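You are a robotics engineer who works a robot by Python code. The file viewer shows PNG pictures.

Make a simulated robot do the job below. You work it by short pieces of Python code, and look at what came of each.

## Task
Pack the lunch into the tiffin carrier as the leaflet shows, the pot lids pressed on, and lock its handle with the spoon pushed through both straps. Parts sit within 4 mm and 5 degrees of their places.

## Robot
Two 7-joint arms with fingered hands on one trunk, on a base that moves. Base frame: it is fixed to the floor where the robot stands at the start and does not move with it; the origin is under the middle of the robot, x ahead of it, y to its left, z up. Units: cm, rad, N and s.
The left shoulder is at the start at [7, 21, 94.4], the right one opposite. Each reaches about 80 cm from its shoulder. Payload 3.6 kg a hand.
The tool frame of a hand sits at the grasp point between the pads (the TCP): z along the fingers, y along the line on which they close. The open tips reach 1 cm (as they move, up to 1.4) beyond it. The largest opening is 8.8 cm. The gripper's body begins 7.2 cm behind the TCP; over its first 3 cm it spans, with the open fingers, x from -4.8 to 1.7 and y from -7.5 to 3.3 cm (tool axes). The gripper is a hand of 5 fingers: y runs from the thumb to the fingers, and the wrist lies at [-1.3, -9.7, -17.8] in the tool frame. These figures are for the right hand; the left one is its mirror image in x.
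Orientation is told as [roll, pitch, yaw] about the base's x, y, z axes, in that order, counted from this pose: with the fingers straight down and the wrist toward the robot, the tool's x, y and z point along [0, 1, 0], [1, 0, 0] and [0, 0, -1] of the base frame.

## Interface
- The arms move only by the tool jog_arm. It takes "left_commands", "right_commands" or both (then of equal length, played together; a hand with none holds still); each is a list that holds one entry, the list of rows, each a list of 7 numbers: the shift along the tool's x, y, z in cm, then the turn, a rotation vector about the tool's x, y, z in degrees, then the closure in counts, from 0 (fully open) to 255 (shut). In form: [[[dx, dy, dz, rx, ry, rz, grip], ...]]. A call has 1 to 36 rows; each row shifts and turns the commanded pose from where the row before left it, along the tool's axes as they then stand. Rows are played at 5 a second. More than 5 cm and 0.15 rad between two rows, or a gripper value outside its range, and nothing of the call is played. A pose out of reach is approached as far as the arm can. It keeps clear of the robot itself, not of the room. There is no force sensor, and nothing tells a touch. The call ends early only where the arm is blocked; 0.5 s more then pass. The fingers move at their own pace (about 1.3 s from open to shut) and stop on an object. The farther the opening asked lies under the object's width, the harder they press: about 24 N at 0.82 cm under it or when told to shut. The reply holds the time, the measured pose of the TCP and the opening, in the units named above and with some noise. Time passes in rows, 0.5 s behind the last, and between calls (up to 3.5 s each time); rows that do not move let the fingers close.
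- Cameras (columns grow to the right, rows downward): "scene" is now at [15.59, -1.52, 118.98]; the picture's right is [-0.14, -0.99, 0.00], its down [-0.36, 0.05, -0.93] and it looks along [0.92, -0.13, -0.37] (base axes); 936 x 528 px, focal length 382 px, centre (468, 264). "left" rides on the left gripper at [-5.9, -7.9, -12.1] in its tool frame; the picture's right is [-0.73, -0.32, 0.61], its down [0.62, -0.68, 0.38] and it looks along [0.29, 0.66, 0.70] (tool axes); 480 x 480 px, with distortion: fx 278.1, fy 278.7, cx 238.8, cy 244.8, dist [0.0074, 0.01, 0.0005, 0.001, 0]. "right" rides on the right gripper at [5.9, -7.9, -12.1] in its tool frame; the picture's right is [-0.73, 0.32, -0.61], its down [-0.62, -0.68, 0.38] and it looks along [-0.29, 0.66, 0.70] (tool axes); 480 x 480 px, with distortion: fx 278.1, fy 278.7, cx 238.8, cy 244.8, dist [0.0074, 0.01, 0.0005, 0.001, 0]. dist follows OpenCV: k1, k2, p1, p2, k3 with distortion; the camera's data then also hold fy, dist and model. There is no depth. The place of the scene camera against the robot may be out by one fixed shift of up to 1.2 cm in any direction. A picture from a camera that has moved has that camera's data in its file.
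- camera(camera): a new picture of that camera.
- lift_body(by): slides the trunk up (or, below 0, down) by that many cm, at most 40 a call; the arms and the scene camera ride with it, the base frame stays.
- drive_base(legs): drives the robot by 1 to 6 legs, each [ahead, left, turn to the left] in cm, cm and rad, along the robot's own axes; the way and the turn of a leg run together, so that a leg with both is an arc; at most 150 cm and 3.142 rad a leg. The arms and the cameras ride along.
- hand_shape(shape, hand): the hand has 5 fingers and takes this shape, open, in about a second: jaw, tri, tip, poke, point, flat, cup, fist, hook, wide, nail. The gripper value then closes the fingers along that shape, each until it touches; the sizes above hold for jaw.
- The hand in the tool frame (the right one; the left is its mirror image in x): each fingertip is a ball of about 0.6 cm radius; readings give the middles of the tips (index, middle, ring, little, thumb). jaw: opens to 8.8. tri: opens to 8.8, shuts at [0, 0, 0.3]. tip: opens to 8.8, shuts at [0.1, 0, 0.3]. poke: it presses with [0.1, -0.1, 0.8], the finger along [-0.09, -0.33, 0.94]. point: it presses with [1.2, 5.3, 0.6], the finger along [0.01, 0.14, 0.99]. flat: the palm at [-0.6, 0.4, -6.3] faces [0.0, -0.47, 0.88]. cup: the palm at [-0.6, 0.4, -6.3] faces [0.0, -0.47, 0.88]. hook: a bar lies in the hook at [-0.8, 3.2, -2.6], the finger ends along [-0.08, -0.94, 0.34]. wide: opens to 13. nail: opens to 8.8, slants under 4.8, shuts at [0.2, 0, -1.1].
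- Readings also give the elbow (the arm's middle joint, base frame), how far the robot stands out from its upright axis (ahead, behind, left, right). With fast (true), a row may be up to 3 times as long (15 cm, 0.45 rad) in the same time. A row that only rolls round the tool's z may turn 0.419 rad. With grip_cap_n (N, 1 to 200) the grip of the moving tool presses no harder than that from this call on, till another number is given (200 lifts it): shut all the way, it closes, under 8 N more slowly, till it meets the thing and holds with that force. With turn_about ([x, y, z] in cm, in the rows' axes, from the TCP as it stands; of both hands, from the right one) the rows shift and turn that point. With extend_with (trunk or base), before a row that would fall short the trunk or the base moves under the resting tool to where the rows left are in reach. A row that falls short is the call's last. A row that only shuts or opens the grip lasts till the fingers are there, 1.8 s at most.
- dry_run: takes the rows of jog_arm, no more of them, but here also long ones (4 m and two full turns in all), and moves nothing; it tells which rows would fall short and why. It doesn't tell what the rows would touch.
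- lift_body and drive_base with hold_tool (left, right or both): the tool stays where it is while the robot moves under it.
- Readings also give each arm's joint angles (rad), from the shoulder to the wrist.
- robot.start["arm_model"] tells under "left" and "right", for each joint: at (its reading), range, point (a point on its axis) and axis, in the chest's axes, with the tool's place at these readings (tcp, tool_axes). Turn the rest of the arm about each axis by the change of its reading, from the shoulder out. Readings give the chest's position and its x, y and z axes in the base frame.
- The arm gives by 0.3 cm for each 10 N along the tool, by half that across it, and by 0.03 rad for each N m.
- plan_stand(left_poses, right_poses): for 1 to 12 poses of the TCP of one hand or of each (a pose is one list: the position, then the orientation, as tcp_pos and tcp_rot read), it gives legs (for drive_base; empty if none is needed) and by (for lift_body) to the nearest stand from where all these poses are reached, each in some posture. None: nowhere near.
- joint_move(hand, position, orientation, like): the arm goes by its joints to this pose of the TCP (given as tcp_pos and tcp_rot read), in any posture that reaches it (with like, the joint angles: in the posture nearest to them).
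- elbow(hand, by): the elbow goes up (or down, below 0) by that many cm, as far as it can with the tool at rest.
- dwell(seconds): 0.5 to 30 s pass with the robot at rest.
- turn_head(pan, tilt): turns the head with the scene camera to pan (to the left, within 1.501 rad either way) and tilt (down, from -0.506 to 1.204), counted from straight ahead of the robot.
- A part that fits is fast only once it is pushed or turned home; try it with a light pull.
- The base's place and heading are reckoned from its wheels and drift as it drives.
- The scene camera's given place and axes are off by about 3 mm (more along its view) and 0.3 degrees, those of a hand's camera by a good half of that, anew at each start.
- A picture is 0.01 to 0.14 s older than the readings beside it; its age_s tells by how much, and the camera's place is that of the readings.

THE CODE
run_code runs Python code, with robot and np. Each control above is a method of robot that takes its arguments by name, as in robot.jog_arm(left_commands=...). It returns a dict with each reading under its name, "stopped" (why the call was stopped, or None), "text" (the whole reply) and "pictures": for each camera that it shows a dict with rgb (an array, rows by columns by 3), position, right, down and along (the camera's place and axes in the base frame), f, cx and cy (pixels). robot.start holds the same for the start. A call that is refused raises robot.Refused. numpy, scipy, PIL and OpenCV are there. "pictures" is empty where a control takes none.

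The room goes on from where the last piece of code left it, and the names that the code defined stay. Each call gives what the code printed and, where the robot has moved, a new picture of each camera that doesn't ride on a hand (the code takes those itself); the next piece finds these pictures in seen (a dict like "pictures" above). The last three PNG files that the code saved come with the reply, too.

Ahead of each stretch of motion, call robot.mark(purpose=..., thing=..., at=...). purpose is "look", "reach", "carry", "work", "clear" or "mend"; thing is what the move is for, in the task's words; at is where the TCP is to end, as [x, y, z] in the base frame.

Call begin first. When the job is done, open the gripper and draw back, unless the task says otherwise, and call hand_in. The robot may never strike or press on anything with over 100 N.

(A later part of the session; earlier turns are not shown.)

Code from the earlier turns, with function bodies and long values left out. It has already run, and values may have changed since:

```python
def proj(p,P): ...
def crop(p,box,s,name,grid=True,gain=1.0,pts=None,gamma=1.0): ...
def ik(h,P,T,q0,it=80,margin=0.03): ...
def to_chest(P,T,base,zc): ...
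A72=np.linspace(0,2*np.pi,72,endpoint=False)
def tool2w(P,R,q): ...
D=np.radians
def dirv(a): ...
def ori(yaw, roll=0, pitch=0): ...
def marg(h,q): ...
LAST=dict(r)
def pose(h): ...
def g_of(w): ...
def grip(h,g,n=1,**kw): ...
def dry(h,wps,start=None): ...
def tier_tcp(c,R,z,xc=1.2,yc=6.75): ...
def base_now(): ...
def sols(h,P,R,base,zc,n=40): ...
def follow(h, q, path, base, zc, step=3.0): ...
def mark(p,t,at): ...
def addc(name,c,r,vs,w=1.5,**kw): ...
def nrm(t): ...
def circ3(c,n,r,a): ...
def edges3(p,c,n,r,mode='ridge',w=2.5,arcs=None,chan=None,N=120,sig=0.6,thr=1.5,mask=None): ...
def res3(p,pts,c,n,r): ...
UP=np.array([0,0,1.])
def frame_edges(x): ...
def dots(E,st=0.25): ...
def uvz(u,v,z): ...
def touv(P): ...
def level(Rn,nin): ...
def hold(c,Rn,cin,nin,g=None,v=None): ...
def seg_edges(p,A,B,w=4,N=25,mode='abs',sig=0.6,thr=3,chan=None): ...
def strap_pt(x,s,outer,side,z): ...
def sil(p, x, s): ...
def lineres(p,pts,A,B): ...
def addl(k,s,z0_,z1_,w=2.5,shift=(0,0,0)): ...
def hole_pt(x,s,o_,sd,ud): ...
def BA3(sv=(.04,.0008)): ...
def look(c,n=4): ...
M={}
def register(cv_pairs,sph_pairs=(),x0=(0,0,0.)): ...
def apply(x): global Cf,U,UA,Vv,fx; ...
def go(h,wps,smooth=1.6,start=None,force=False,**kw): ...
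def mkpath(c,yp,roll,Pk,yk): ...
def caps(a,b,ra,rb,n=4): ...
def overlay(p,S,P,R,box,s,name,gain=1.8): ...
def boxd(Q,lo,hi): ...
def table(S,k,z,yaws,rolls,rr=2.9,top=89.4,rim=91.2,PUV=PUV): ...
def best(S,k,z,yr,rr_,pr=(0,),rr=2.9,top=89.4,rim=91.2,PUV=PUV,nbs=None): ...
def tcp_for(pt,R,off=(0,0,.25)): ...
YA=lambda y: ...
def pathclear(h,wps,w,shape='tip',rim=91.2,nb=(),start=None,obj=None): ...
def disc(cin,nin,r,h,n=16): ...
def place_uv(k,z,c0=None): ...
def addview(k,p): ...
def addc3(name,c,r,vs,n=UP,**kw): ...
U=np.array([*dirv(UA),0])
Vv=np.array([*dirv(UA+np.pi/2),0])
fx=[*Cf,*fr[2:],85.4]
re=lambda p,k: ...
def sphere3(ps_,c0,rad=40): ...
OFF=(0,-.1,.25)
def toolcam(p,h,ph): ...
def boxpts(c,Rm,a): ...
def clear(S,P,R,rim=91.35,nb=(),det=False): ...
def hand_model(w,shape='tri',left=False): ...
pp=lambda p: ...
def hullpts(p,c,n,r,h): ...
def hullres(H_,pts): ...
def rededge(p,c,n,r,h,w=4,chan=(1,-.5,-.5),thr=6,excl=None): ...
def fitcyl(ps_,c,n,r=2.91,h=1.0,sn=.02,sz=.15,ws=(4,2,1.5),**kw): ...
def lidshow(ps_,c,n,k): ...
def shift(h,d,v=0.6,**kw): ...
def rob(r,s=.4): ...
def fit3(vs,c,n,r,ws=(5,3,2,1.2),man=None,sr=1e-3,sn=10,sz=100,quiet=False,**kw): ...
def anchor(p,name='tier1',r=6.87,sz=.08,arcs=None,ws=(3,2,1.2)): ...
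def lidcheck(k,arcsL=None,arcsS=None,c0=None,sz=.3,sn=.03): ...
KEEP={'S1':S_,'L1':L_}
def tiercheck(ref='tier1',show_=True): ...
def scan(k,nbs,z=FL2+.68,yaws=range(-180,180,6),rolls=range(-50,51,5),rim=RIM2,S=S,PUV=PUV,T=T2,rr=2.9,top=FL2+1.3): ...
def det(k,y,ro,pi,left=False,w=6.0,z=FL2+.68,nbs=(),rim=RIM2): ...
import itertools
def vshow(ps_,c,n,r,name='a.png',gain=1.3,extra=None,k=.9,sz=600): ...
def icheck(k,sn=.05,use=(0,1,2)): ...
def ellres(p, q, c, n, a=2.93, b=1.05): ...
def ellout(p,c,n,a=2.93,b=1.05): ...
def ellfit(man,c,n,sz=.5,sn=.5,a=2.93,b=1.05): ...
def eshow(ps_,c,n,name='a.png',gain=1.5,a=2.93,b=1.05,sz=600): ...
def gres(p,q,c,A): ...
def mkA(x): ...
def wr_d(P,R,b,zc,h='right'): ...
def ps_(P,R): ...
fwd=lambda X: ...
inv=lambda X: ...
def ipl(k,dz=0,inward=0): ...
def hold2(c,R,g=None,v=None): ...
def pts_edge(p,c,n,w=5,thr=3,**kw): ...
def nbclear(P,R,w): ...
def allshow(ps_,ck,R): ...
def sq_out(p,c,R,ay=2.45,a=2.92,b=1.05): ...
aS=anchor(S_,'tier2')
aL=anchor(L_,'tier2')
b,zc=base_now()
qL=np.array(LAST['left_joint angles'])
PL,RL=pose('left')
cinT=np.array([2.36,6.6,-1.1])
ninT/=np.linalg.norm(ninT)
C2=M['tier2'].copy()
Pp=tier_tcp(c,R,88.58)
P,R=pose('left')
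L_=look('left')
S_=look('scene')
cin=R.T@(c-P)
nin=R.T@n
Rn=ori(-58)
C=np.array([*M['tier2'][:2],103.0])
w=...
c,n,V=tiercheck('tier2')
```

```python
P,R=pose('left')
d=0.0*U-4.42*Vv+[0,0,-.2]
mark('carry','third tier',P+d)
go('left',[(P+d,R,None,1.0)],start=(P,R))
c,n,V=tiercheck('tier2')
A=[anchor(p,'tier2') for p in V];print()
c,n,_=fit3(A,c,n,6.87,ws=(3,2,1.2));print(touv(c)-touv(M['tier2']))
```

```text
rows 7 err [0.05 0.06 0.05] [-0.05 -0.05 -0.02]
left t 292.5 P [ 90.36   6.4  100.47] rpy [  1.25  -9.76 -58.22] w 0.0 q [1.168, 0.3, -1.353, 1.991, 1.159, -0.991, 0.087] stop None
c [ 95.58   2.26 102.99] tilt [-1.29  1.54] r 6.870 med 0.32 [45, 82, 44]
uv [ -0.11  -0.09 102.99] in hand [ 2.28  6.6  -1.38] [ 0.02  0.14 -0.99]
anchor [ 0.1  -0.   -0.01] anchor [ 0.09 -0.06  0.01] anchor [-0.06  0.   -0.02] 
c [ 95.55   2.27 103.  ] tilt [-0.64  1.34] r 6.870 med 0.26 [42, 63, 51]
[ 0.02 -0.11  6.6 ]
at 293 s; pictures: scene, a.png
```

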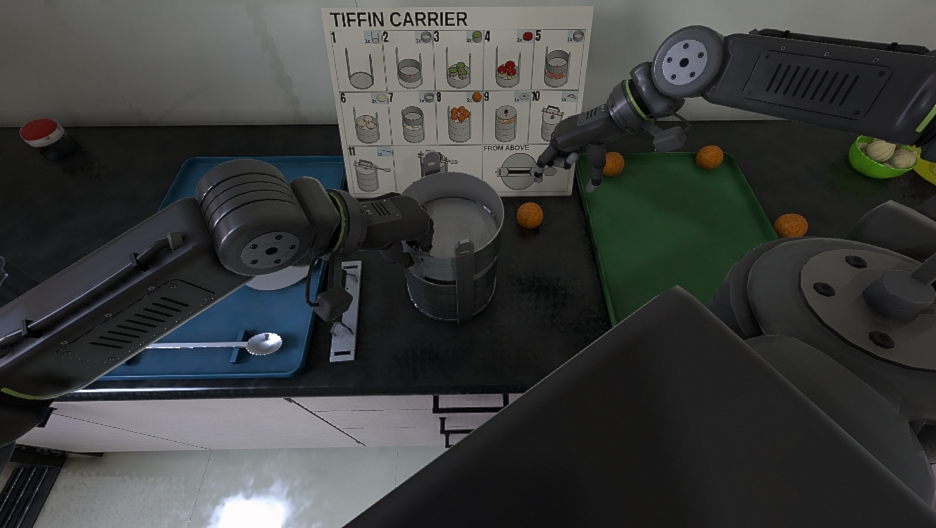

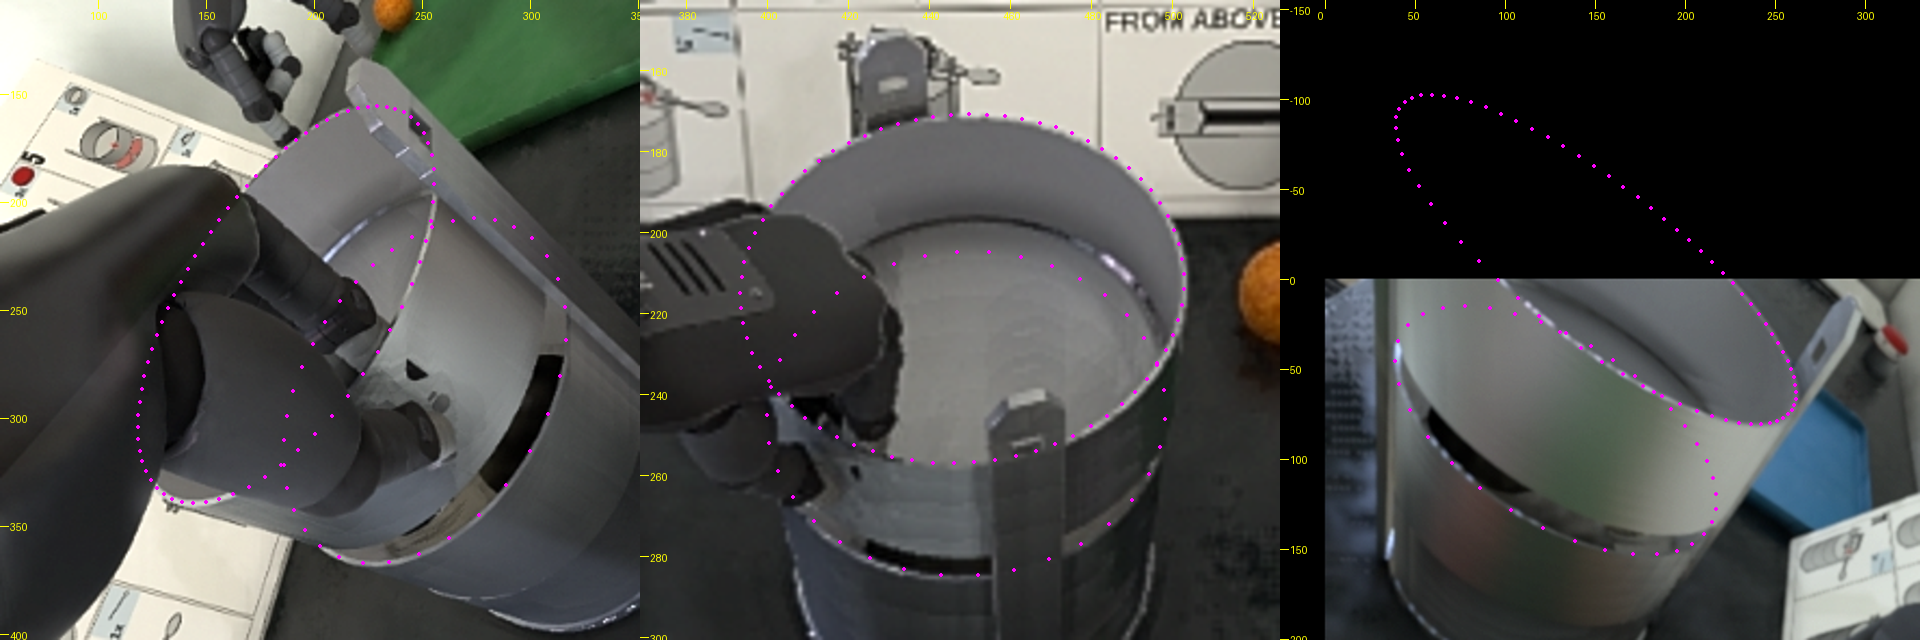

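```python
P,R=pose('left')
d=0.04*U+0.14*Vv+[0,0,-1.56]
mark('carry','third tier',P+d)
go('left',[(P+d*[1,1,.4],R,None,.7),(P+d,R,None,.4)],start=(P,R))
c,n,V=tiercheck('tier2')
crop(V[2],(20,0,280,220),4,'b.png',gain=1.6)
crop(V[0],(160,180,350,400),4,'c.png',gain=1.6)
```

```text
rows 5 err [ 0.05 -0.06  0.26] [-0.   -0.11  0.12]
left t 293.8 P [90.43  6.48 99.17] rpy [  1.35  -9.82 -58.11] w 0.0 q [1.143, 0.307, -1.368, 1.983, 1.138, -0.969, 0.07] stop None
c [ 95.58   2.36 101.76] tilt [-1.56  1.24] r 6.870 med 0.29 [40, 82, 47]
uv [ -0.09   0.01 101.76] in hand [ 2.23  6.57 -1.45] [ 0.01  0.14 -0.99]
at 294 s; pictures: scene, a.png, b.png, c.png
```

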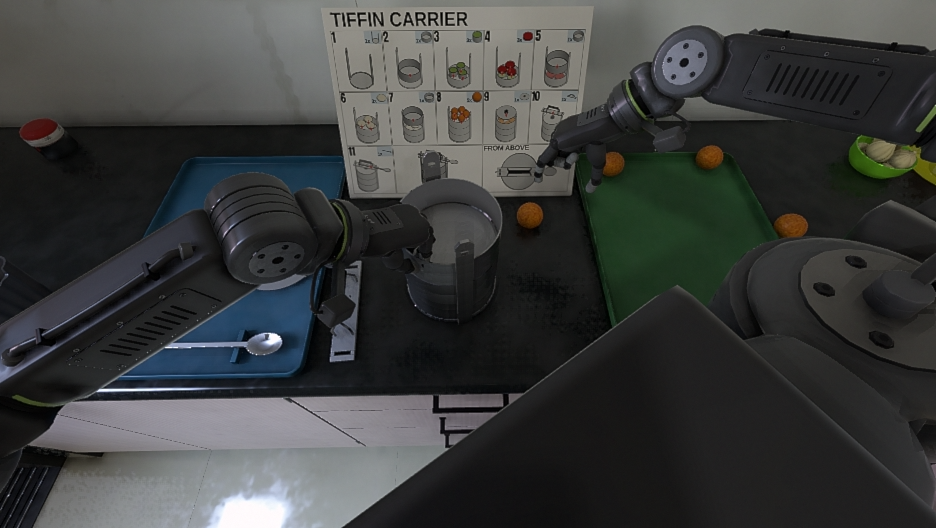

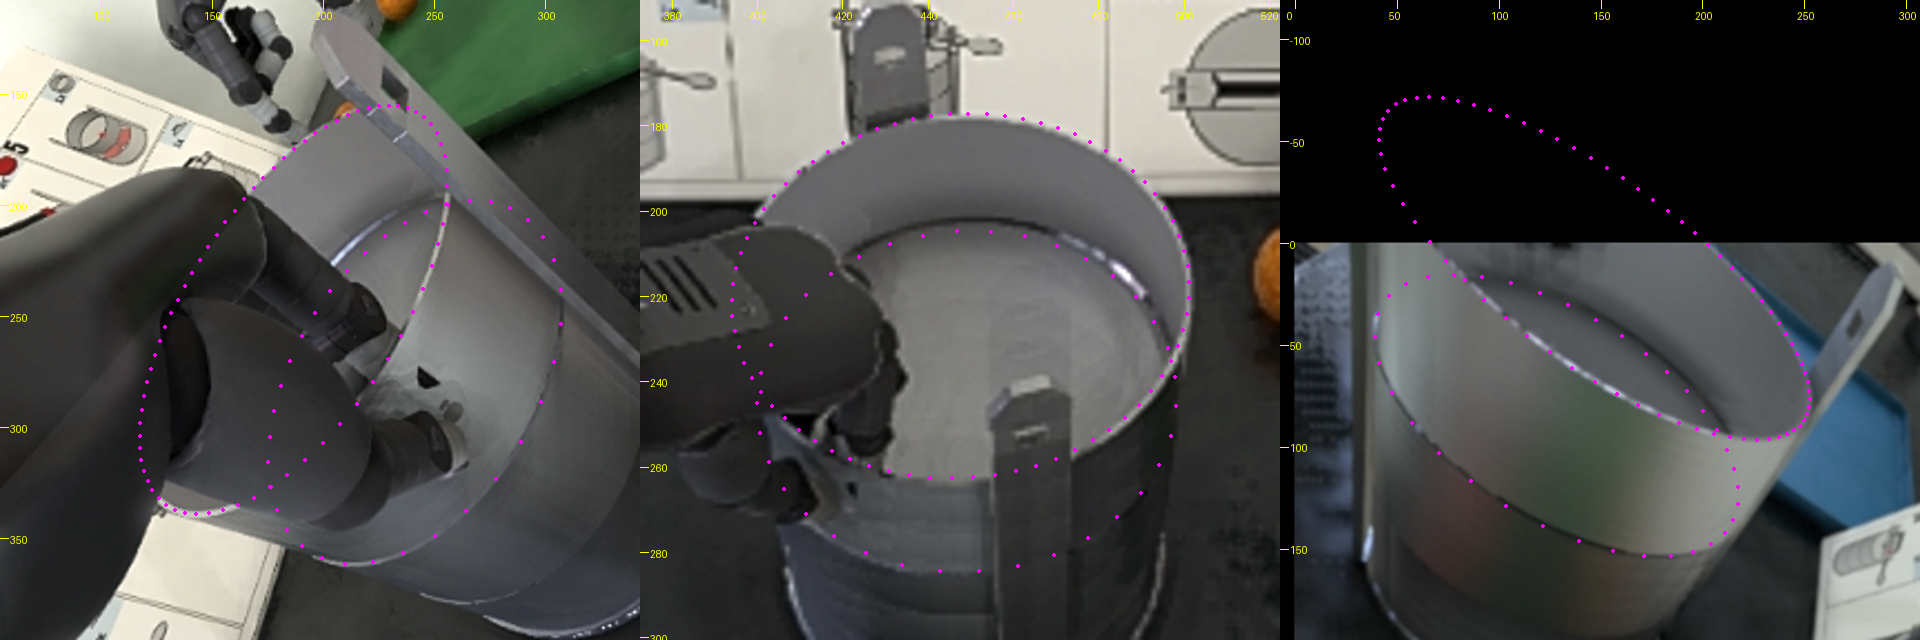

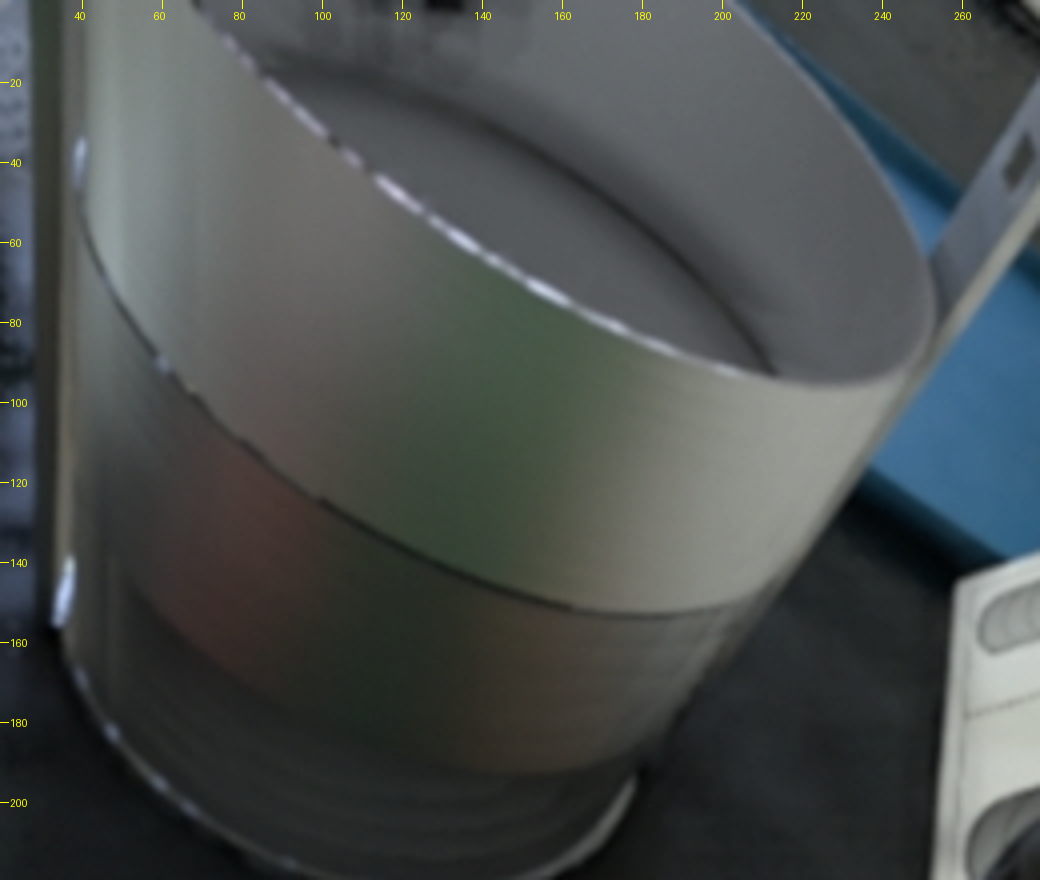

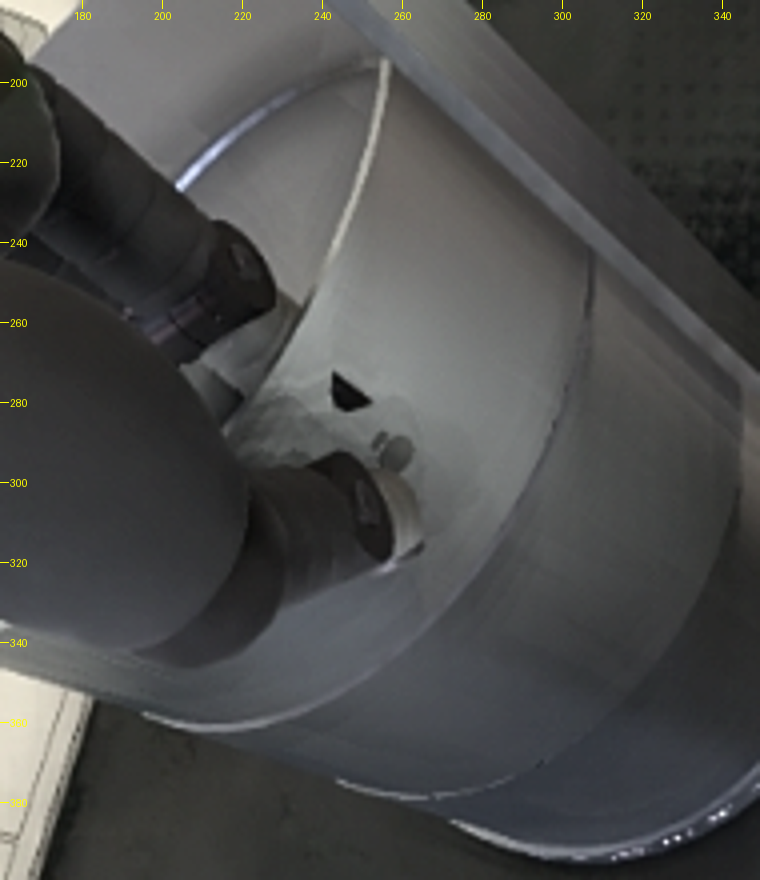

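```python
P,R=pose('left')
WL=np.array([93,25,112.])
mark('clear','third tier',WL)
grip('left',g_of(3.0))
w=[(P+[0,0,5],R,None,1.8),(P+[0,6,8],ori(-52,0,8),None,3.5),(WL,ori(-45,0,5),None,4)]
pathclear('left',w,3.0,'jaw',101.5)
go('left',w)
L_=look('left');S_=look('scene');R_=look('right')
c,n,r_=fit3([L_,S_,R_],np.array([95.55,2.36,101.5]),UP,6.87,ws=(3,2,1.2));print(touv(c));M['tier3']=c
for p in (L_,S_,R_):fit3([p],c,UP,6.87,ws=(3,2,1.2),sn=1e-4,sz=.1)
crop(L_,(0,0,480,480),2,'a.png',gain=1.3,pts=proj(L_,circ3(c,n,6.87,A72)))
crop(R_,(20,0,280,220),4,'b.png',gain=1.6)
crop(S_,(380,140,560,330),5,'c.png',gain=1.6,pts=np.vstack([proj(S_,np.array([a+(b_-a)*t for a,b_ in frame_edges(fx) for t in np.linspace(0,1,4)]))]))
```

```text
w 3.09 [[-0.61, 2.05, 0.28], [0.95, 2.05, 0.27], [2.34, 2.16, 0.04], [3.49, 2.27, -1.0], [-0.07, -2.2, 0.24]] None
clear [ 0.9  0.9  1.1  2.7  4.   6.1  9.  12.3 15.4 16.6] {'wall': (0.85, [-0.0, -2.1, 0.2]), 'near': (2.5, [-0.9, 2.9, -3.9]), 'far': (7.66, [3.6, 2.1, -1.2])}
rows 10 err [-0.08  0.03 -0.13] [ 0.27  0.02 -0.09]
left t 297.9 P [ 92.92  25.03 111.87] rpy [  0.17  -4.8  -45.1 ] w 3.13 q [1.428, 0.614, -1.154, 1.848, 1.616, -1.196, -0.103] stop None
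c [ 95.48   2.32 101.57] tilt [-0.55  0.16] r 6.870 med 0.26 [102, 105, 45]
[ -0.19  -0.   101.57]
c [ 95.44   2.4  101.6 ] tilt [ 0. -0.] r 6.870 med 0.18 [102]
c [ 95.42   2.3  101.63] tilt [0. 0.] r 6.870 med 0.12 [91]
c [ 95.64   2.41 101.54] tilt [0. 0.] r 6.870 med 0.18 [60]
at 298 s; pictures: scene, a.png, b.png, c.png
```

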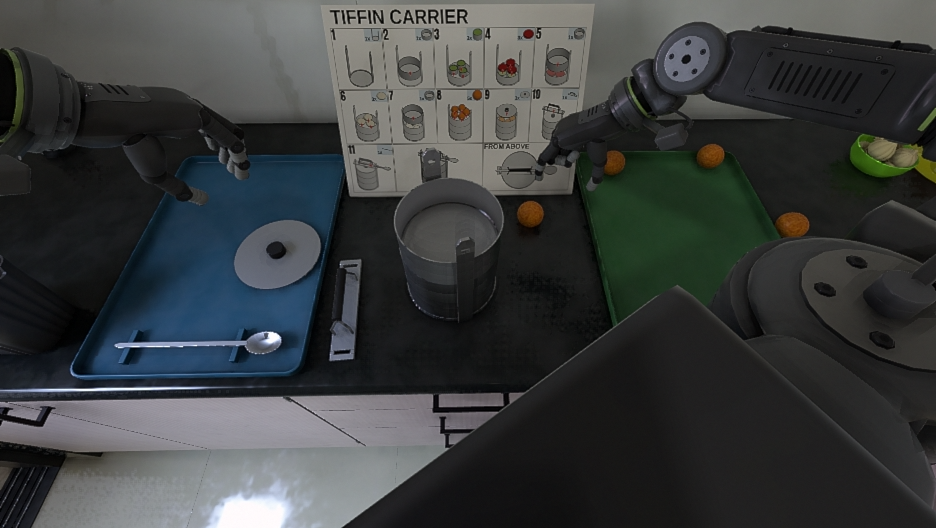

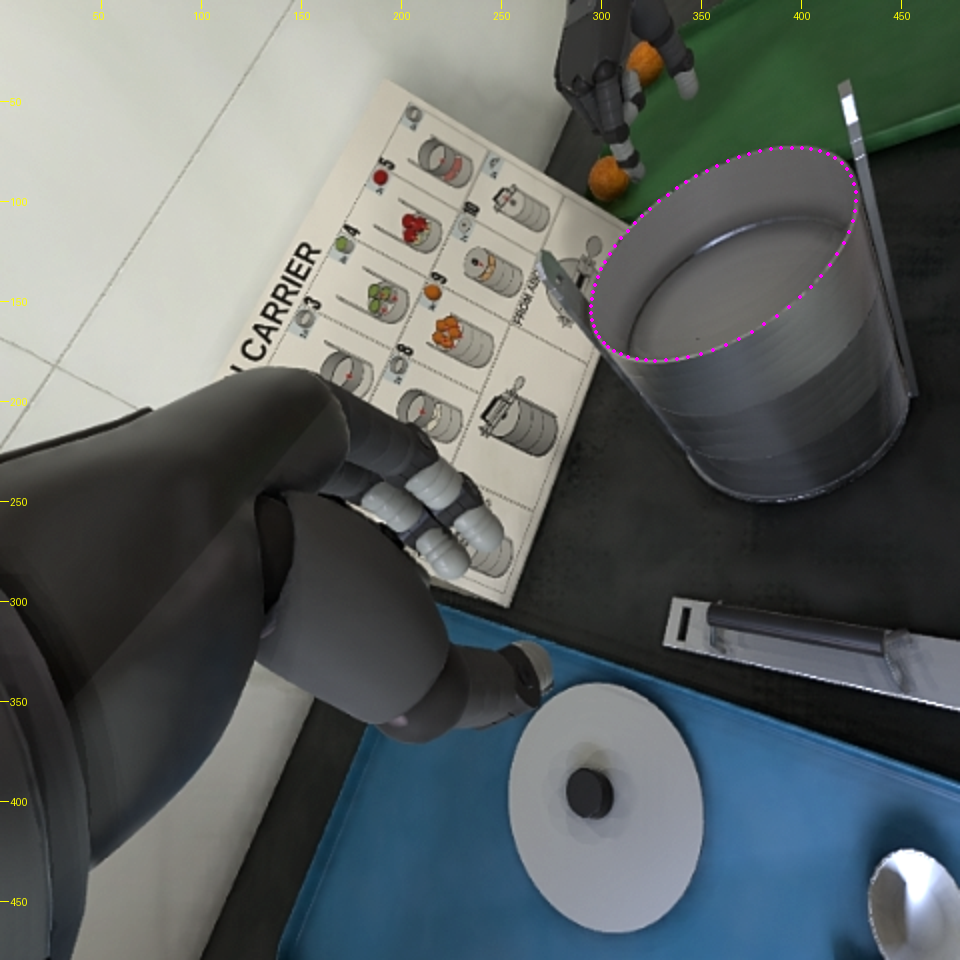

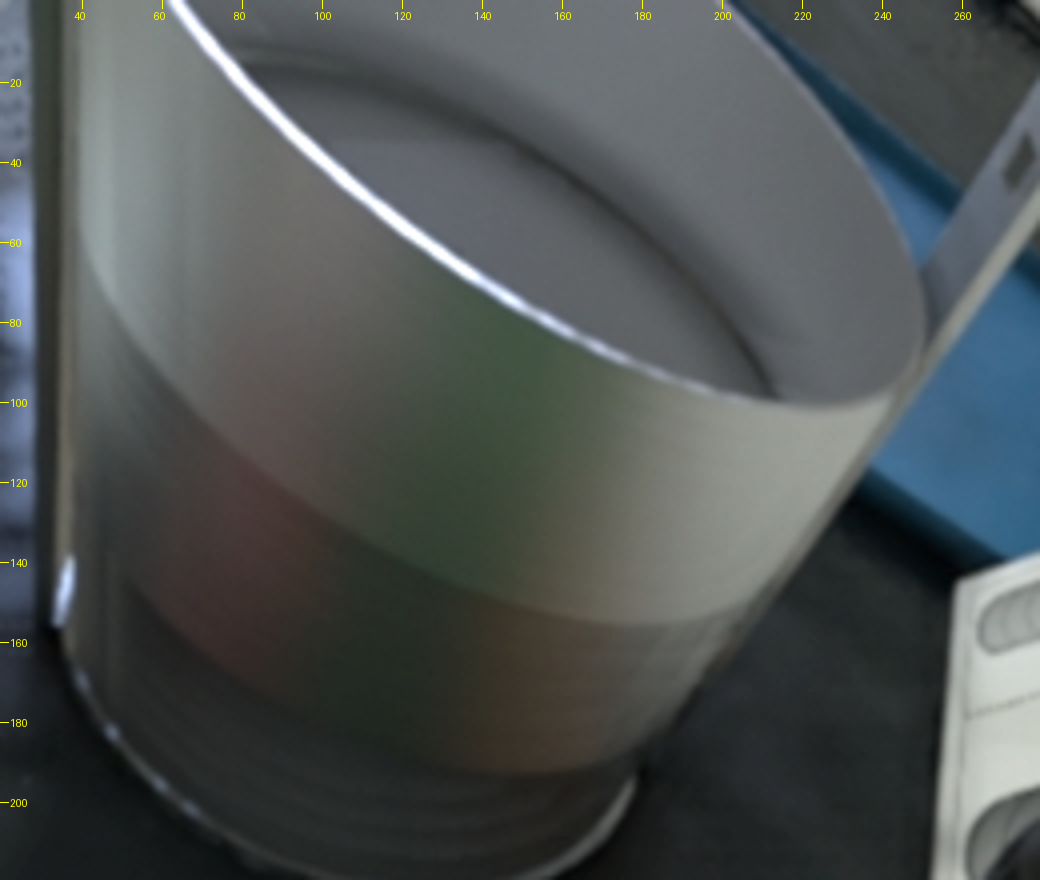

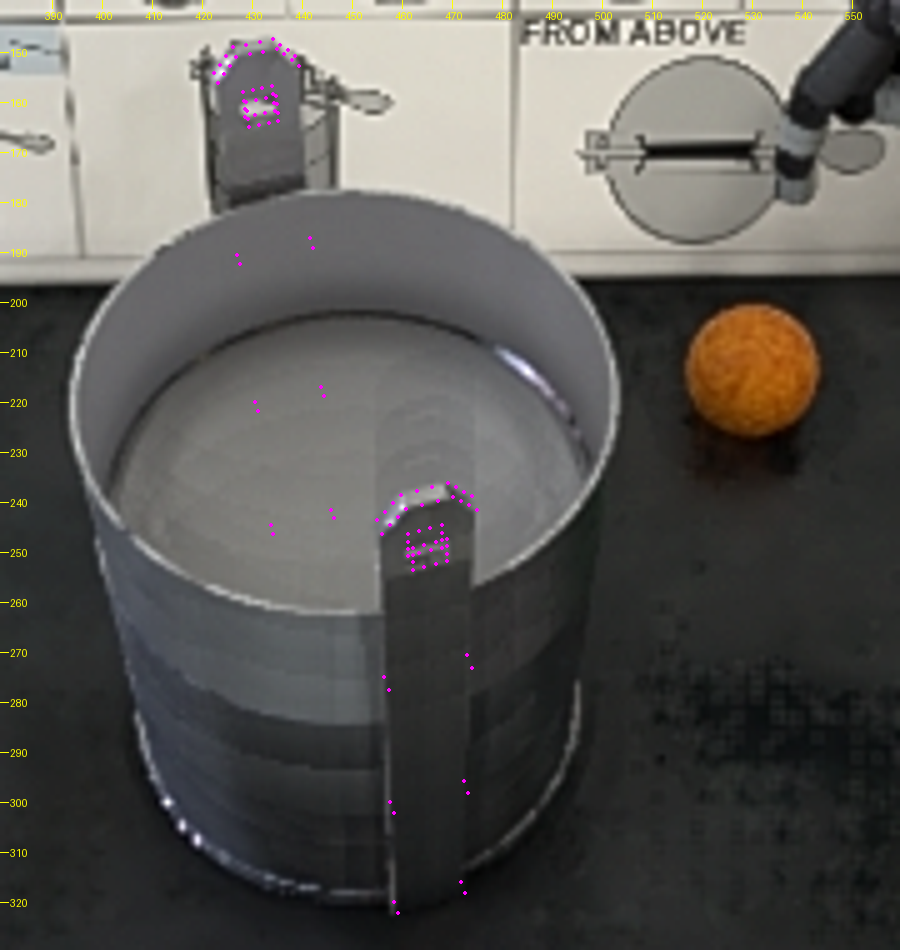

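```python
M['tier3']=np.array([95.49,2.35,101.56]);T3=touv(M['tier3'])[:2];TC0=T3.copy();RIM3=101.56;FL3=RIM3-4.87;RL_=2.17
LUV={k:4.15*np.array(dirv(D(270+72*k))) for k in range(5)}
def lpl(k,dz=0,inward=0):return uvz(*(T3+LUV[k]*(1-inward/4.15)),FL3+RL_+dz)
def lclear(k,R,w,nbs,dz=-.3,det=False,left=False,P=None):
    S=hand_model(w,'tip',left);P=tcp_for(lpl(k,dz),R,OFF) if P is None else P;d=clear(S,P,R,RIM3,(),True);W_=tool2w(P,R,S[:,:3])
    o={j:v[0] for j,v in d.items()}
    for j in nbs:
        e=np.linalg.norm(W_-lpl(j),axis=1)-S[:,3]-RL_;o[j]=round(float(e.min()),2)
        if det:o['at%d'%j]=np.round(S[np.argmin(e),:3],1).tolist()
    return o
rolls=range(-30,31,6)
for k in range(5):
    t0=(270+72*k+90)
    for t in (t0,t0+180):
        t=(t+180)%360-180
        if not -100<t<150:continue
        print('L',k,'tangent',t,list(rolls))
        for dy in (-16,-8,0,8,16):
            row=[]
            for ro in rolls:
                o=lclear(k,ori(YA(t+dy),ro),4.9,[(k+1)%5,(k-1)%5]);row.append('%4.1f|%4.1f|%4.1f'%(min(o['wall']+.2,o['near'],o['far']),o[(k-1)%5],o[(k+1)%5]))
            print('%4d'%(t+dy),' '.join(row[1:-1]))
```

```text
L 0 tangent 0 [-30, -24, -18, -12, -6, 0, 6, 12, 18, 24, 30]
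 -16  0.6|-1.0| 0.1  0.6|-0.9| 0.3  0.5|-0.8| 0.5  0.2|-0.7| 0.6  0.0|-0.7| 0.8 -0.2|-0.6| 0.9 -0.3|-0.5| 0.9 -0.4|-0.5| 0.9 -0.6|-0.5| 0.9
  -8  0.9|-0.8|-0.3  0.8|-0.6|-0.1  0.5|-0.5| 0.0  0.2|-0.4| 0.2  0.0|-0.3| 0.3 -0.2|-0.2| 0.4 -0.2|-0.2| 0.5 -0.2|-0.2| 0.5 -0.5|-0.2| 0.5
   0  1.0|-0.4|-0.7  1.0|-0.3|-0.5  0.6|-0.1|-0.4  0.3|-0.0|-0.3  0.0| 0.1|-0.1 -0.2| 0.2|-0.0 -0.2| 0.2| 0.1 -0.1| 0.2| 0.1 -0.4| 0.2| 0.1
   8  0.7|-0.0|-1.0  0.8| 0.1|-0.9  0.7| 0.3|-0.8  0.3| 0.4|-0.7  0.0| 0.5|-0.5 -0.3| 0.6|-0.4 -0.2| 0.6|-0.4 -0.4| 0.6|-0.3 -0.6| 0.6|-0.3
  16  0.5| 0.4|-1.2  0.4| 0.6|-1.1  0.3| 0.8|-1.0  0.2| 0.9|-0.9  0.0| 0.9|-0.8 -0.3| 1.0|-0.8 -0.4| 1.0|-0.7 -0.5| 1.0|-0.7 -0.7| 1.0|-0.7
L 1 tangent 72 [-30, -24, -18, -12, -6, 0, 6, 12, 18, 24, 30]
  56  0.4|-1.0| 0.1 -0.0|-0.9| 0.3 -0.6|-0.8| 0.5 -1.2|-0.7| 0.6 -0.9|-0.7| 0.8 -1.2|-0.6| 0.9 -0.9|-0.5| 0.9 -1.2|-0.5| 0.9 -1.1|-0.5| 0.9
  64  0.5|-0.8|-0.3 -0.1|-0.6|-0.1 -0.5|-0.5| 0.0 -1.2|-0.4| 0.2 -1.4|-0.3| 0.3 -1.3|-0.2| 0.4 -1.3|-0.2| 0.5 -1.4|-0.2| 0.5 -1.2|-0.2| 0.5
  72  0.6|-0.4|-0.7 -0.0|-0.3|-0.5 -0.5|-0.1|-0.4 -1.1|-0.0|-0.3 -1.4| 0.1|-0.1 -1.2| 0.2|-0.0 -1.3| 0.2| 0.1 -1.3| 0.2| 0.1 -1.2| 0.2| 0.1
  80  0.7|-0.0|-1.0  0.1| 0.1|-0.9 -0.4| 0.3|-0.8 -0.9| 0.4|-0.7 -1.6| 0.5|-0.5 -1.1| 0.6|-0.4 -1.5| 0.6|-0.4 -1.2| 0.6|-0.3 -1.4| 0.6|-0.3
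  88  0.5| 0.4|-1.2  0.3| 0.6|-1.1 -0.3| 0.8|-1.0 -0.8| 0.9|-0.9 -1.4| 0.9|-0.8 -1.1| 1.0|-0.8 -1.6| 1.0|-0.7 -1.1| 1.0|-0.7 -1.6| 1.0|-0.7
L 2 tangent 144 [-30, -24, -18, -12, -6, 0, 6, 12, 18, 24, 30]
 128  0.6|-1.0| 0.1  0.6|-0.9| 0.3  0.5|-0.8| 0.5  0.2|-0.7| 0.6  0.0|-0.7| 0.8 -0.2|-0.6| 0.9 -0.3|-0.5| 0.9 -0.4|-0.5| 0.9 -0.6|-0.5| 0.9
 136  0.9|-0.8|-0.3  0.8|-0.6|-0.1  0.5|-0.5| 0.0  0.2|-0.4| 0.2  0.0|-0.3| 0.3 -0.2|-0.2| 0.4 -0.2|-0.2| 0.5 -0.2|-0.2| 0.5 -0.5|-0.2| 0.5
 144  1.2|-0.4|-0.7  1.0|-0.3|-0.5  0.6|-0.1|-0.4  0.3|-0.0|-0.3  0.0| 0.1|-0.1 -0.2| 0.2|-0.0 -0.2| 0.2| 0.1 -0.1| 0.2| 0.1 -0.4| 0.2| 0.1
 152  0.9|-0.0|-1.0  0.8| 0.1|-0.9  0.7| 0.3|-0.8  0.3| 0.4|-0.7  0.0| 0.5|-0.5 -0.3| 0.6|-0.4 -0.2| 0.6|-0.4 -0.4| 0.6|-0.3 -0.6| 0.6|-0.3
 160  0.5| 0.4|-1.2  0.4| 0.6|-1.1  0.3| 0.8|-1.0  0.2| 0.9|-0.9  0.0| 0.9|-0.8 -0.3| 1.0|-0.8 -0.4| 1.0|-0.7 -0.5| 1.0|-0.7 -0.7| 1.0|-0.7
L 2 tangent -36 [-30, -24, -18, -12, -6, 0, 6, 12, 18, 24, 30]
 -52 -0.7|-0.4| 1.0 -0.5|-0.4| 1.0 -0.4|-0.4| 1.0 -0.2|-0.4| 1.0  0.0|-0.5| 0.9  0.2|-0.5| 0.9  0.3|-0.6| 0.8  0.4|-0.6| 0.6  0.5|-0.7| 0.4
 -44 -0.6|-0.1| 0.6 -0.4|-0.1| 0.6 -0.1|-0.1| 0.6  0.2|-0.1| 0.6  0.3|-0.1| 0.5  0.5|-0.1| 0.4  0.7|-0.2| 0.3  0.8|-0.3| 0.1  0.3|-0.4|-0.0
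 -36 -0.5| 0.3| 0.2 -0.6| 0.3| 0.2 -0.4| 0.4| 0.2 -0.1| 0.4| 0.2  0.1| 0.4| 0.1  0.4| 0.3|-0.0  0.6| 0.2|-0.1  0.9| 0.1|-0.3  0.0|-0.1|-0.4
 -28 -0.6| 0.8|-0.2 -0.5| 0.8|-0.2 -0.7| 0.8|-0.2 -0.5| 0.8|-0.2 -0.2| 0.8|-0.3  0.0| 0.5|-0.4  0.2| 0.1|-0.5  0.5|-0.1|-0.6  0.1|-0.4|-0.8
 -20 -0.4| 1.2|-0.5 -0.6| 1.2|-0.5 -0.6| 1.2|-0.5 -0.6| 1.1|-0.6 -0.5| 0.7|-0.7 -0.3| 0.4|-0.7 -0.1| 0.0|-0.8  0.1|-0.4|-0.9  0.3|-0.7|-1.0
L 3 tangent 36 [-30, -24, -18, -12, -6, 0, 6, 12, 18, 24, 30]
  20 -0.7|-0.4| 1.0 -0.5|-0.4| 1.0 -0.4|-0.4| 1.0 -0.2|-0.4| 1.0  0.0|-0.5| 0.9  0.2|-0.5| 0.9  0.3|-0.6| 0.8  0.4|-0.6| 0.6  0.5|-0.7| 0.4
  28 -0.6|-0.1| 0.6 -0.4|-0.1| 0.6 -0.1|-0.1| 0.6  0.2|-0.1| 0.6  0.3|-0.1| 0.5  0.5|-0.1| 0.4  0.7|-0.2| 0.3  0.8|-0.3| 0.1  0.9|-0.4|-0.0
  36 -0.5| 0.3| 0.2 -0.6| 0.3| 0.2 -0.4| 0.4| 0.2 -0.1| 0.4| 0.2  0.1| 0.4| 0.1  0.4| 0.3|-0.0  0.6| 0.2|-0.1  0.9| 0.1|-0.3  1.0|-0.1|-0.4
  44 -0.6| 0.8|-0.2 -0.5| 0.8|-0.2 -0.7| 0.8|-0.2 -0.5| 0.8|-0.2 -0.2| 0.8|-0.3  0.0| 0.5|-0.4  0.2| 0.1|-0.5  0.5|-0.1|-0.6  0.7|-0.4|-0.8
  52 -0.4| 1.2|-0.5 -0.6| 1.2|-0.5 -0.6| 1.2|-0.5 -0.6| 1.1|-0.6 -0.5| 0.7|-0.7 -0.3| 0.4|-0.7 -0.1| 0.0|-0.8  0.1|-0.4|-0.9  0.3|-0.7|-1.0
L 4 tangent -72 [-30, -24, -18, -12, -6, 0, 6, 12, 18, 24, 30]
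 -88  0.6|-1.0| 0.1  0.5|-0.9| 0.3 -0.1|-0.8| 0.5 -0.4|-0.7| 0.6 -0.7|-0.7| 0.8 -0.9|-0.6| 0.9 -1.1|-0.5| 0.9 -1.4|-0.5| 0.9 -1.2|-0.5| 0.9
 -80  0.9|-0.8|-0.3  0.6|-0.6|-0.1  0.1|-0.5| 0.0 -0.2|-0.4| 0.2 -0.7|-0.3| 0.3 -0.9|-0.2| 0.4 -1.0|-0.2| 0.5 -1.2|-0.2| 0.5 -1.4|-0.2| 0.5
 -72  1.2|-0.4|-0.7  0.7|-0.3|-0.5  0.5|-0.1|-0.4 -0.2|-0.0|-0.3 -0.4| 0.1|-0.1 -0.7| 0.2|-0.0 -0.6| 0.2| 0.1 -1.0| 0.2| 0.1 -1.6| 0.2| 0.1
 -64  0.9|-0.0|-1.0  0.8| 0.1|-0.9  0.5| 0.3|-0.8  0.0| 0.4|-0.7 -0.1| 0.5|-0.5 -0.3| 0.6|-0.4 -0.6| 0.6|-0.4 -1.1| 0.6|-0.3 -1.7| 0.6|-0.3
 -56  0.5| 0.4|-1.2  0.4| 0.6|-1.1  0.3| 0.8|-1.0  0.2| 0.9|-0.9  0.0| 0.9|-0.8 -0.3| 1.0|-0.8 -0.7| 1.0|-0.7 -1.3| 1.0|-0.7 -1.7| 1.0|-0.7
L 4 tangent 108 [-30, -24, -18, -12, -6, 0, 6, 12, 18, 24, 30]
  92 -1.6|-0.4| 1.0 -1.1|-0.4| 1.0 -0.4|-0.4| 1.0 -0.2|-0.4| 1.0  0.0|-0.5| 0.9  0.2|-0.5| 0.9  0.3|-0.6| 0.8  0.4|-0.6| 0.6  0.5|-0.7| 0.4
 100 -1.4|-0.1| 0.6 -1.2|-0.1| 0.6 -0.5|-0.1| 0.6  0.2|-0.1| 0.6  0.3|-0.1| 0.5  0.5|-0.1| 0.4  0.7|-0.2| 0.3  0.8|-0.3| 0.1  0.9|-0.4|-0.0
 108 -1.2| 0.3| 0.2 -1.3| 0.3| 0.2 -0.7| 0.4| 0.2 -0.1| 0.4| 0.2  0.1| 0.4| 0.1  0.4| 0.3|-0.0  0.6| 0.2|-0.1  0.9| 0.1|-0.3  1.0|-0.1|-0.4
 116 -1.2| 0.8|-0.2 -1.4| 0.8|-0.2 -0.9| 0.8|-0.2 -0.5| 0.8|-0.2 -0.2| 0.8|-0.3  0.0| 0.5|-0.4  0.2| 0.1|-0.5  0.5|-0.1|-0.6  0.7|-0.4|-0.8
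 124 -1.1| 1.2|-0.5 -1.4| 1.2|-0.5 -1.0| 1.2|-0.5 -0.6| 1.1|-0.6 -0.5| 0.7|-0.7 -0.3| 0.4|-0.7 -0.1| 0.0|-0.8  0.1|-0.4|-0.9  0.3|-0.7|-1.0
at 298 s; pictures: none, as the robot has not moved
```

```python
PLC={1:(72,-22),0:(-10,-13),2:(-32,9),4:(101,10),3:(34,7)}
def bestm(h,P,R,b,zc,n=14):
    ss=sols(h,P,R,b,zc,n=n)
    if not ss:return -1,None
    o=[]
    for q in ss[:6]:
        f=follow(h,q,[(P,R)]*8,b,zc);o.append((marg(h,f[2]),f[2]))
    o.sort(key=lambda x:-x[0]);return round(float(o[0][0]),2),o[0][1]
for bb in ((52,.6,.517),(52,.6,.3),(48,.6,.3)):
  for z_ in (128,134,139):
    row=[]
    for k,(y,ro) in list(PLC.items())+[(2,(152,-12))]:
        R=ori(YA(y),ro);row.append((k,bestm('right',tcp_for(lpl(k,2),R,OFF),R,bb,z_)[0]))
    pk=[]
    for o in ('o1','o2','o3','o4','o5'):
        pk.append(round(min(wr_d(M[o],ori(y,0),bb,z_) for y in range(-90,60,10)),1))
    print(bb,z_,row,pk)
```

```text
(52, 0.6, 0.517) 128 [(1, 0.14), (0, 0.03), (2, 0.06), (4, 0.37), (3, -1), (2, 0.38)] [np.float64(36.6), np.float64(47.9), np.float64(56.1), np.float64(49.3), np.float64(53.1)]
(52, 0.6, 0.517) 134 [(1, 0.24), (0, -1), (2, 0.04), (4, 0.43), (3, 0.12), (2, 0.42)] [np.float64(40.6), np.float64(51.0), np.float64(58.7), np.float64(52.3), np.float64(55.9)]
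(52, 0.6, 0.517) 139 [(1, 0.35), (0, 0.03), (2, 0.04), (4, 0.57), (3, 0.23), (2, 0.48)] [np.float64(44.3), np.float64(53.9), np.float64(61.3), np.float64(55.2), np.float64(58.6)]
(52, 0.6, 0.3) 128 [(1, 0.3), (0, 0.06), (2, 0.07), (4, 0.55), (3, 0.17), (2, 0.31)] [np.float64(39.7), np.float64(50.2), np.float64(57.3), np.float64(49.2), np.float64(51.7)]
(52, 0.6, 0.3) 134 [(1, 0.26), (0, 0.05), (2, 0.09), (4, 0.57), (3, 0.27), (2, 0.28)] [np.float64(43.4), np.float64(53.1), np.float64(59.9), np.float64(52.2), np.float64(54.6)]
(52, 0.6, 0.3) 139 [(1, 0.5), (0, 0.03), (2, 0.14), (4, 0.57), (3, 0.38), (2, 0.41)] [np.float64(46.9), np.float64(55.9), np.float64(62.4), np.float64(55.1), np.float64(57.4)]
(48, 0.6, 0.3) 128 [(1, 0.17), (0, 0.07), (2, 0.1), (4, 0.12), (3, 0.3), (2, 0.25)] [np.float64(43.0), np.float64(53.7), np.float64(60.5), np.float64(51.7), np.float64(53.3)]
(48, 0.6, 0.3) 134 [(1, 0.53), (0, 0.12), (2, 0.07), (4, 0.14), (3, 0.38), (2, 0.27)] [np.float64(46.5), np.float64(56.5), np.float64(62.9), np.float64(54.6), np.float64(56.2)]
(48, 0.6, 0.3) 139 [(1, 0.64), (0, 0.05), (2, 0.16), (4, 0.31), (3, 0.5), (2, 0.18)] [np.float64(49.7), np.float64(59.1), np.float64(65.3), np.float64(57.3), np.float64(58.9)]
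at 298 s; pictures: none, as the robot has not moved
```

```python
def qmarg(h,P,R,b,zc,q0):
    p,t=to_chest(P,R,b,zc);q,e=ik(h,p,t,q0)
    if e>.05:return -1,q
    f=follow(h,q,[(P,R)]*10,b,zc);return round(float(marg(h,f[2])),2),f[2]
q0=np.array([.6,1.1,-1.4,2.3,0.1,-1.2,1.5])
for bb,z_ in (((52,.6,.517),131),((51,.8,.3),128),((51,.8,.3),132)):
    out=[]
    for y,ro,pi in itertools.product((0,8,16,24),(-10,-5,0,5,10),(-10,0,10,20)):
        R=ori(YA(y),ro,pi);o=lclear(0,R,4.6,[],dz=-.2);cl=min(o['wall']+.15,o['near'],o['far'])
        if cl<0.1:continue
        m=min(qmarg('right',tcp_for(lpl(0,dz),R,OFF),R,bb,z_,q0)[0] for dz in (0,6))
        out.append((m,round(cl,2),y,ro,pi))
    out.sort(reverse=True);print(bb,z_,out[:8])
```

```text
(52, 0.6, 0.517) 131 [(0.05, 0.22, 24, -5, -10), (0.04, 0.34, 24, -10, -10), (0.04, 0.34, 16, -10, -10), (0.03, 0.16, 8, -10, -10), (-1, 0.65, 0, -10, 10), (-1, 0.62, 8, -10, 0), (-1, 0.52, 0, -10, 0), (-1, 0.48, 0, -5, 10)]
(51, 0.8, 0.3) 128 [(0.09, 0.22, 24, -5, -10), (0.09, 0.16, 8, -10, -10), (0.08, 0.34, 24, -10, -10), (0.08, 0.34, 16, -10, -10), (0.06, 0.2, 16, -5, 0), (0.05, 0.62, 8, -10, 0), (0.05, 0.52, 0, -10, 0), (0.05, 0.31, 16, -10, 0)]
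(51, 0.8, 0.3) 132 [(0.09, 0.22, 24, -5, -10), (0.07, 0.34, 24, -10, -10), (0.07, 0.34, 16, -10, -10), (0.07, 0.16, 8, -10, -10), (0.06, 0.2, 16, -5, 0), (0.05, 0.31, 8, -5, 0), (0.04, 0.62, 8, -10, 0), (0.04, 0.31, 16, -10, 0)]
at 298 s; pictures: none, as the robot has not moved
```

```python
def cands(k,nbs,ys,rs,ps=(-10,0,10,20),dz=-.25,w=4.6):
    out=[]
    for y,ro,pi in itertools.product(ys,rs,ps):
        o=lclear(k,ori(YA(y),ro,pi),w,nbs,dz=dz);cl=min([o['wall']+.1,o['near']-.1,o['far']-.1]+[o[j]+.1 for j in nbs]);out.append((round(cl,2),y,ro,pi))
    out.sort(reverse=True);return out
for name,a in (('L0 both',(0,[1,4],range(-9,10,3),range(-12,9,3),(-10,0,5,10,15,20,25))),('L0 nb1',(0,[1],range(-24,1,4),range(-16,5,4))),('L0 nb4',(0,[4],range(0,25,4),range(-16,5,4))),
               ('L3 both',(3,[2,4],range(27,43,3),range(-3,16,3))),('L4 both',(4,[0,3],range(99,115,3),range(-3,16,3))),('L1 none',(1,[],range(52,93,8),range(-30,-11,3))),('L1 nb0',(1,[0],range(76,97,4),range(-30,-11,3))),('L2 nb1',(2,[1],range(144,165,4),range(-20,1,4)))):
    print(name,cands(*a)[:6])
```

```text
L0 both [(0.11, 0, 0, 5), (0.09, 0, -3, 5), (0.07, 3, 0, 10), (0.07, 0, 0, 10), (0.06, 0, -3, 10), (0.05, 3, -3, 10)]
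L0 nb1 [(0.49, -16, -16, 0), (0.42, -16, -12, 0), (0.42, -20, -16, 0), (0.38, -12, -4, 10), (0.37, -12, -12, 0), (0.36, -8, -4, 10)]
L0 nb4 [(0.66, 16, -16, -10), (0.57, 20, -16, -10), (0.55, 12, -16, -10), (0.53, 12, -16, 0), (0.49, 20, -12, -10), (0.47, 12, -12, 0)]
L3 both [(0.33, 33, 3, 0), (0.3, 33, 6, 0), (0.25, 33, 9, 0), (0.21, 30, -3, 0), (0.2, 33, 12, 0), (0.2, 33, 0, 0)]
L4 both [(0.33, 105, 3, 0), (0.3, 105, 6, 0), (0.25, 105, 9, 0), (0.21, 105, 3, 10), (0.21, 102, -3, 0), (0.2, 105, 12, 0)]
L1 none [(1.21, 60, -30, 20), (1.17, 60, -27, 20), (1.16, 68, -30, 10), (1.09, 60, -24, 20), (1.06, 68, -27, 10), (1.03, 76, -30, 0)]
L1 nb0 [(0.62, 92, -24, -10), (0.58, 92, -27, -10), (0.53, 88, -24, -10), (0.52, 96, -30, -10), (0.5, 96, -27, -10), (0.5, 88, -24, 0)]
L2 nb1 [(0.69, 160, -20, -10), (0.66, 160, -16, -10), (0.59, 164, -20, -10), (0.57, 164, -16, -10), (0.55, 156, -16, -10), (0.53, 156, -16, 0)]
at 298 s; pictures: none, as the robot has not moved
```

```python
PLC={1:(68,-26,10),2:(156,-14,0),3:(42,10,0),0:(-11,-6,8),4:(105,5,0)}
print({k:lclear(k,ori(YA(v[0]),v[1],v[2]),4.6,nb_,dz=-.25) for (k,v),nb_ in zip(PLC.items(),([],[1],[2],[1],[0,3]))})
Q0={k:bestm('right',tcp_for(lpl(k,2),ori(YA(v[0]),v[1],v[2]),OFF),ori(YA(v[0]),v[1],v[2]),(46,1,.15),128,n=30)[1] for k,v in PLC.items()}
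print({k:np.round(q,1) for k,q in Q0.items()})
for bb in ((48,1,.15),(46,1,.15),(44,1,.15),(46,1,0.),(44,1,0.),(44,4,0.),(42,1,.15),(44,1,.3)):
  for z_ in (122,128):
    row=[]
    for k,v in PLC.items():
        R=ori(YA(v[0]),v[1],v[2]);row.append(min(qmarg('right',tcp_for(lpl(k,dz),R,OFF),R,bb,z_,Q0[k])[0] for dz in (0,6)))
    pk=[round(float(min(wr_d(M[o],ori(y,*rp),bb,z_) for y in range(-90,60,10))),1) for o,rp in (('o3',(-26,10)),('o5',(-14,0)),('o4',(10,0)),('o2',(-6,8)),('o1',(5,0)))]
    print(bb,z_,row,pk)
```

```text
{1: {'wall': 1.05, 'near': 4.38, 'far': 1.07}, 2: {'wall': 0.41, 'near': 5.36, 'far': 0.87, 1: 0.49}, 3: {'wall': 0.12, 'near': 1.53, 'far': 3.97, 2: 0.34}, 0: {'wall': 0.35, 'near': 0.7, 'far': 4.08, 1: 0.47}, 4: {'wall': 0.32, 'near': 1.18, 'far': 5.51, 0: 0.21, 3: 0.21}}
{1: array([ 1. ,  0.8, -1.3,  1.9,  1. , -0.7, -0.3]), 2: array([ 1.7,  0.2, -2.3,  1. , -0.3,  1.3,  0.7]), 3: array([ 1.5,  0.7, -1.9,  2. ,  1.2, -0.7,  0.7]), 0: array([ 2. ,  0.3, -2.4,  2.1, -2.4,  1.2, -1. ]), 4: array([ 1.8,  0.5, -2.3,  1.6, -0.5,  0.8,  1.7])}
(48, 1, 0.15) 122 [0.43, 0.03, 0.43, 0.17, 0.38] [57.3, 51.1, 49.9, 52.2, 42.7]
(48, 1, 0.15) 128 [0.47, 0.1, 0.45, 0.14, 0.36] [59.6, 53.4, 52.2, 54.6, 45.4]
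(46, 1, 0.15) 122 [0.51, -1, 0.51, 0.19, 0.39] [59.0, 52.1, 51.3, 54.1, 44.5]
(46, 1, 0.15) 128 [0.55, 0.03, 0.53, 0.18, 0.39] [61.2, 54.3, 53.6, 56.3, 47.1]
(44, 1, 0.15) 122 [0.55, -1, 0.59, 0.23, 0.34] [60.7, 53.2, 52.7, 55.9, 46.4]
(44, 1, 0.15) 128 [0.63, -1, 0.61, 0.22, 0.41] [62.9, 55.4, 54.9, 58.1, 48.9]
(46, 1, 0.0) 122 [0.53, -1, 0.61, 0.26, 0.33] [61.1, 52.8, 52.8, 56.8, 47.5]
(46, 1, 0.0) 128 [0.62, -1, 0.67, 0.25, 0.41] [63.3, 55.0, 55.0, 58.9, 50.0]
(44, 1, 0.0) 122 [0.55, -1, 0.61, 0.29, 0.27] [62.9, 54.0, 54.3, 58.6, 49.4]
(44, 1, 0.0) 128 [0.64, -1, 0.7, 0.28, 0.34] [65.0, 56.1, 56.4, 60.7, 51.7]
(44, 4, 0.0) 122 [0.57, -1, 0.61, 0.31, 0.25] [64.1, 56.2, 56.0, 59.1, 49.1]
(44, 4, 0.0) 128 [0.67, -1, 0.71, 0.27, 0.33] [66.1, 58.3, 58.1, 61.2, 51.4]
(42, 1, 0.15) 122 [0.57, -1, 0.61, 0.26, 0.28] [62.4, 54.3, 54.2, 57.8, 48.2]
(42, 1, 0.15) 128 [0.67, -1, 0.69, 0.25, 0.37] [64.5, 56.4, 56.4, 59.9, 50.6]
(44, 1, 0.3) 122 [0.46, -1, 0.45, 0.15, 0.36] [59.1, 53.0, 51.7, 53.6, 43.6]
(44, 1, 0.3) 128 [0.5, 0.06, 0.47, 0.14, 0.35] [61.3, 55.2, 54.0, 55.9, 46.2]
at 298 s; pictures: none, as the robot has not moved
```

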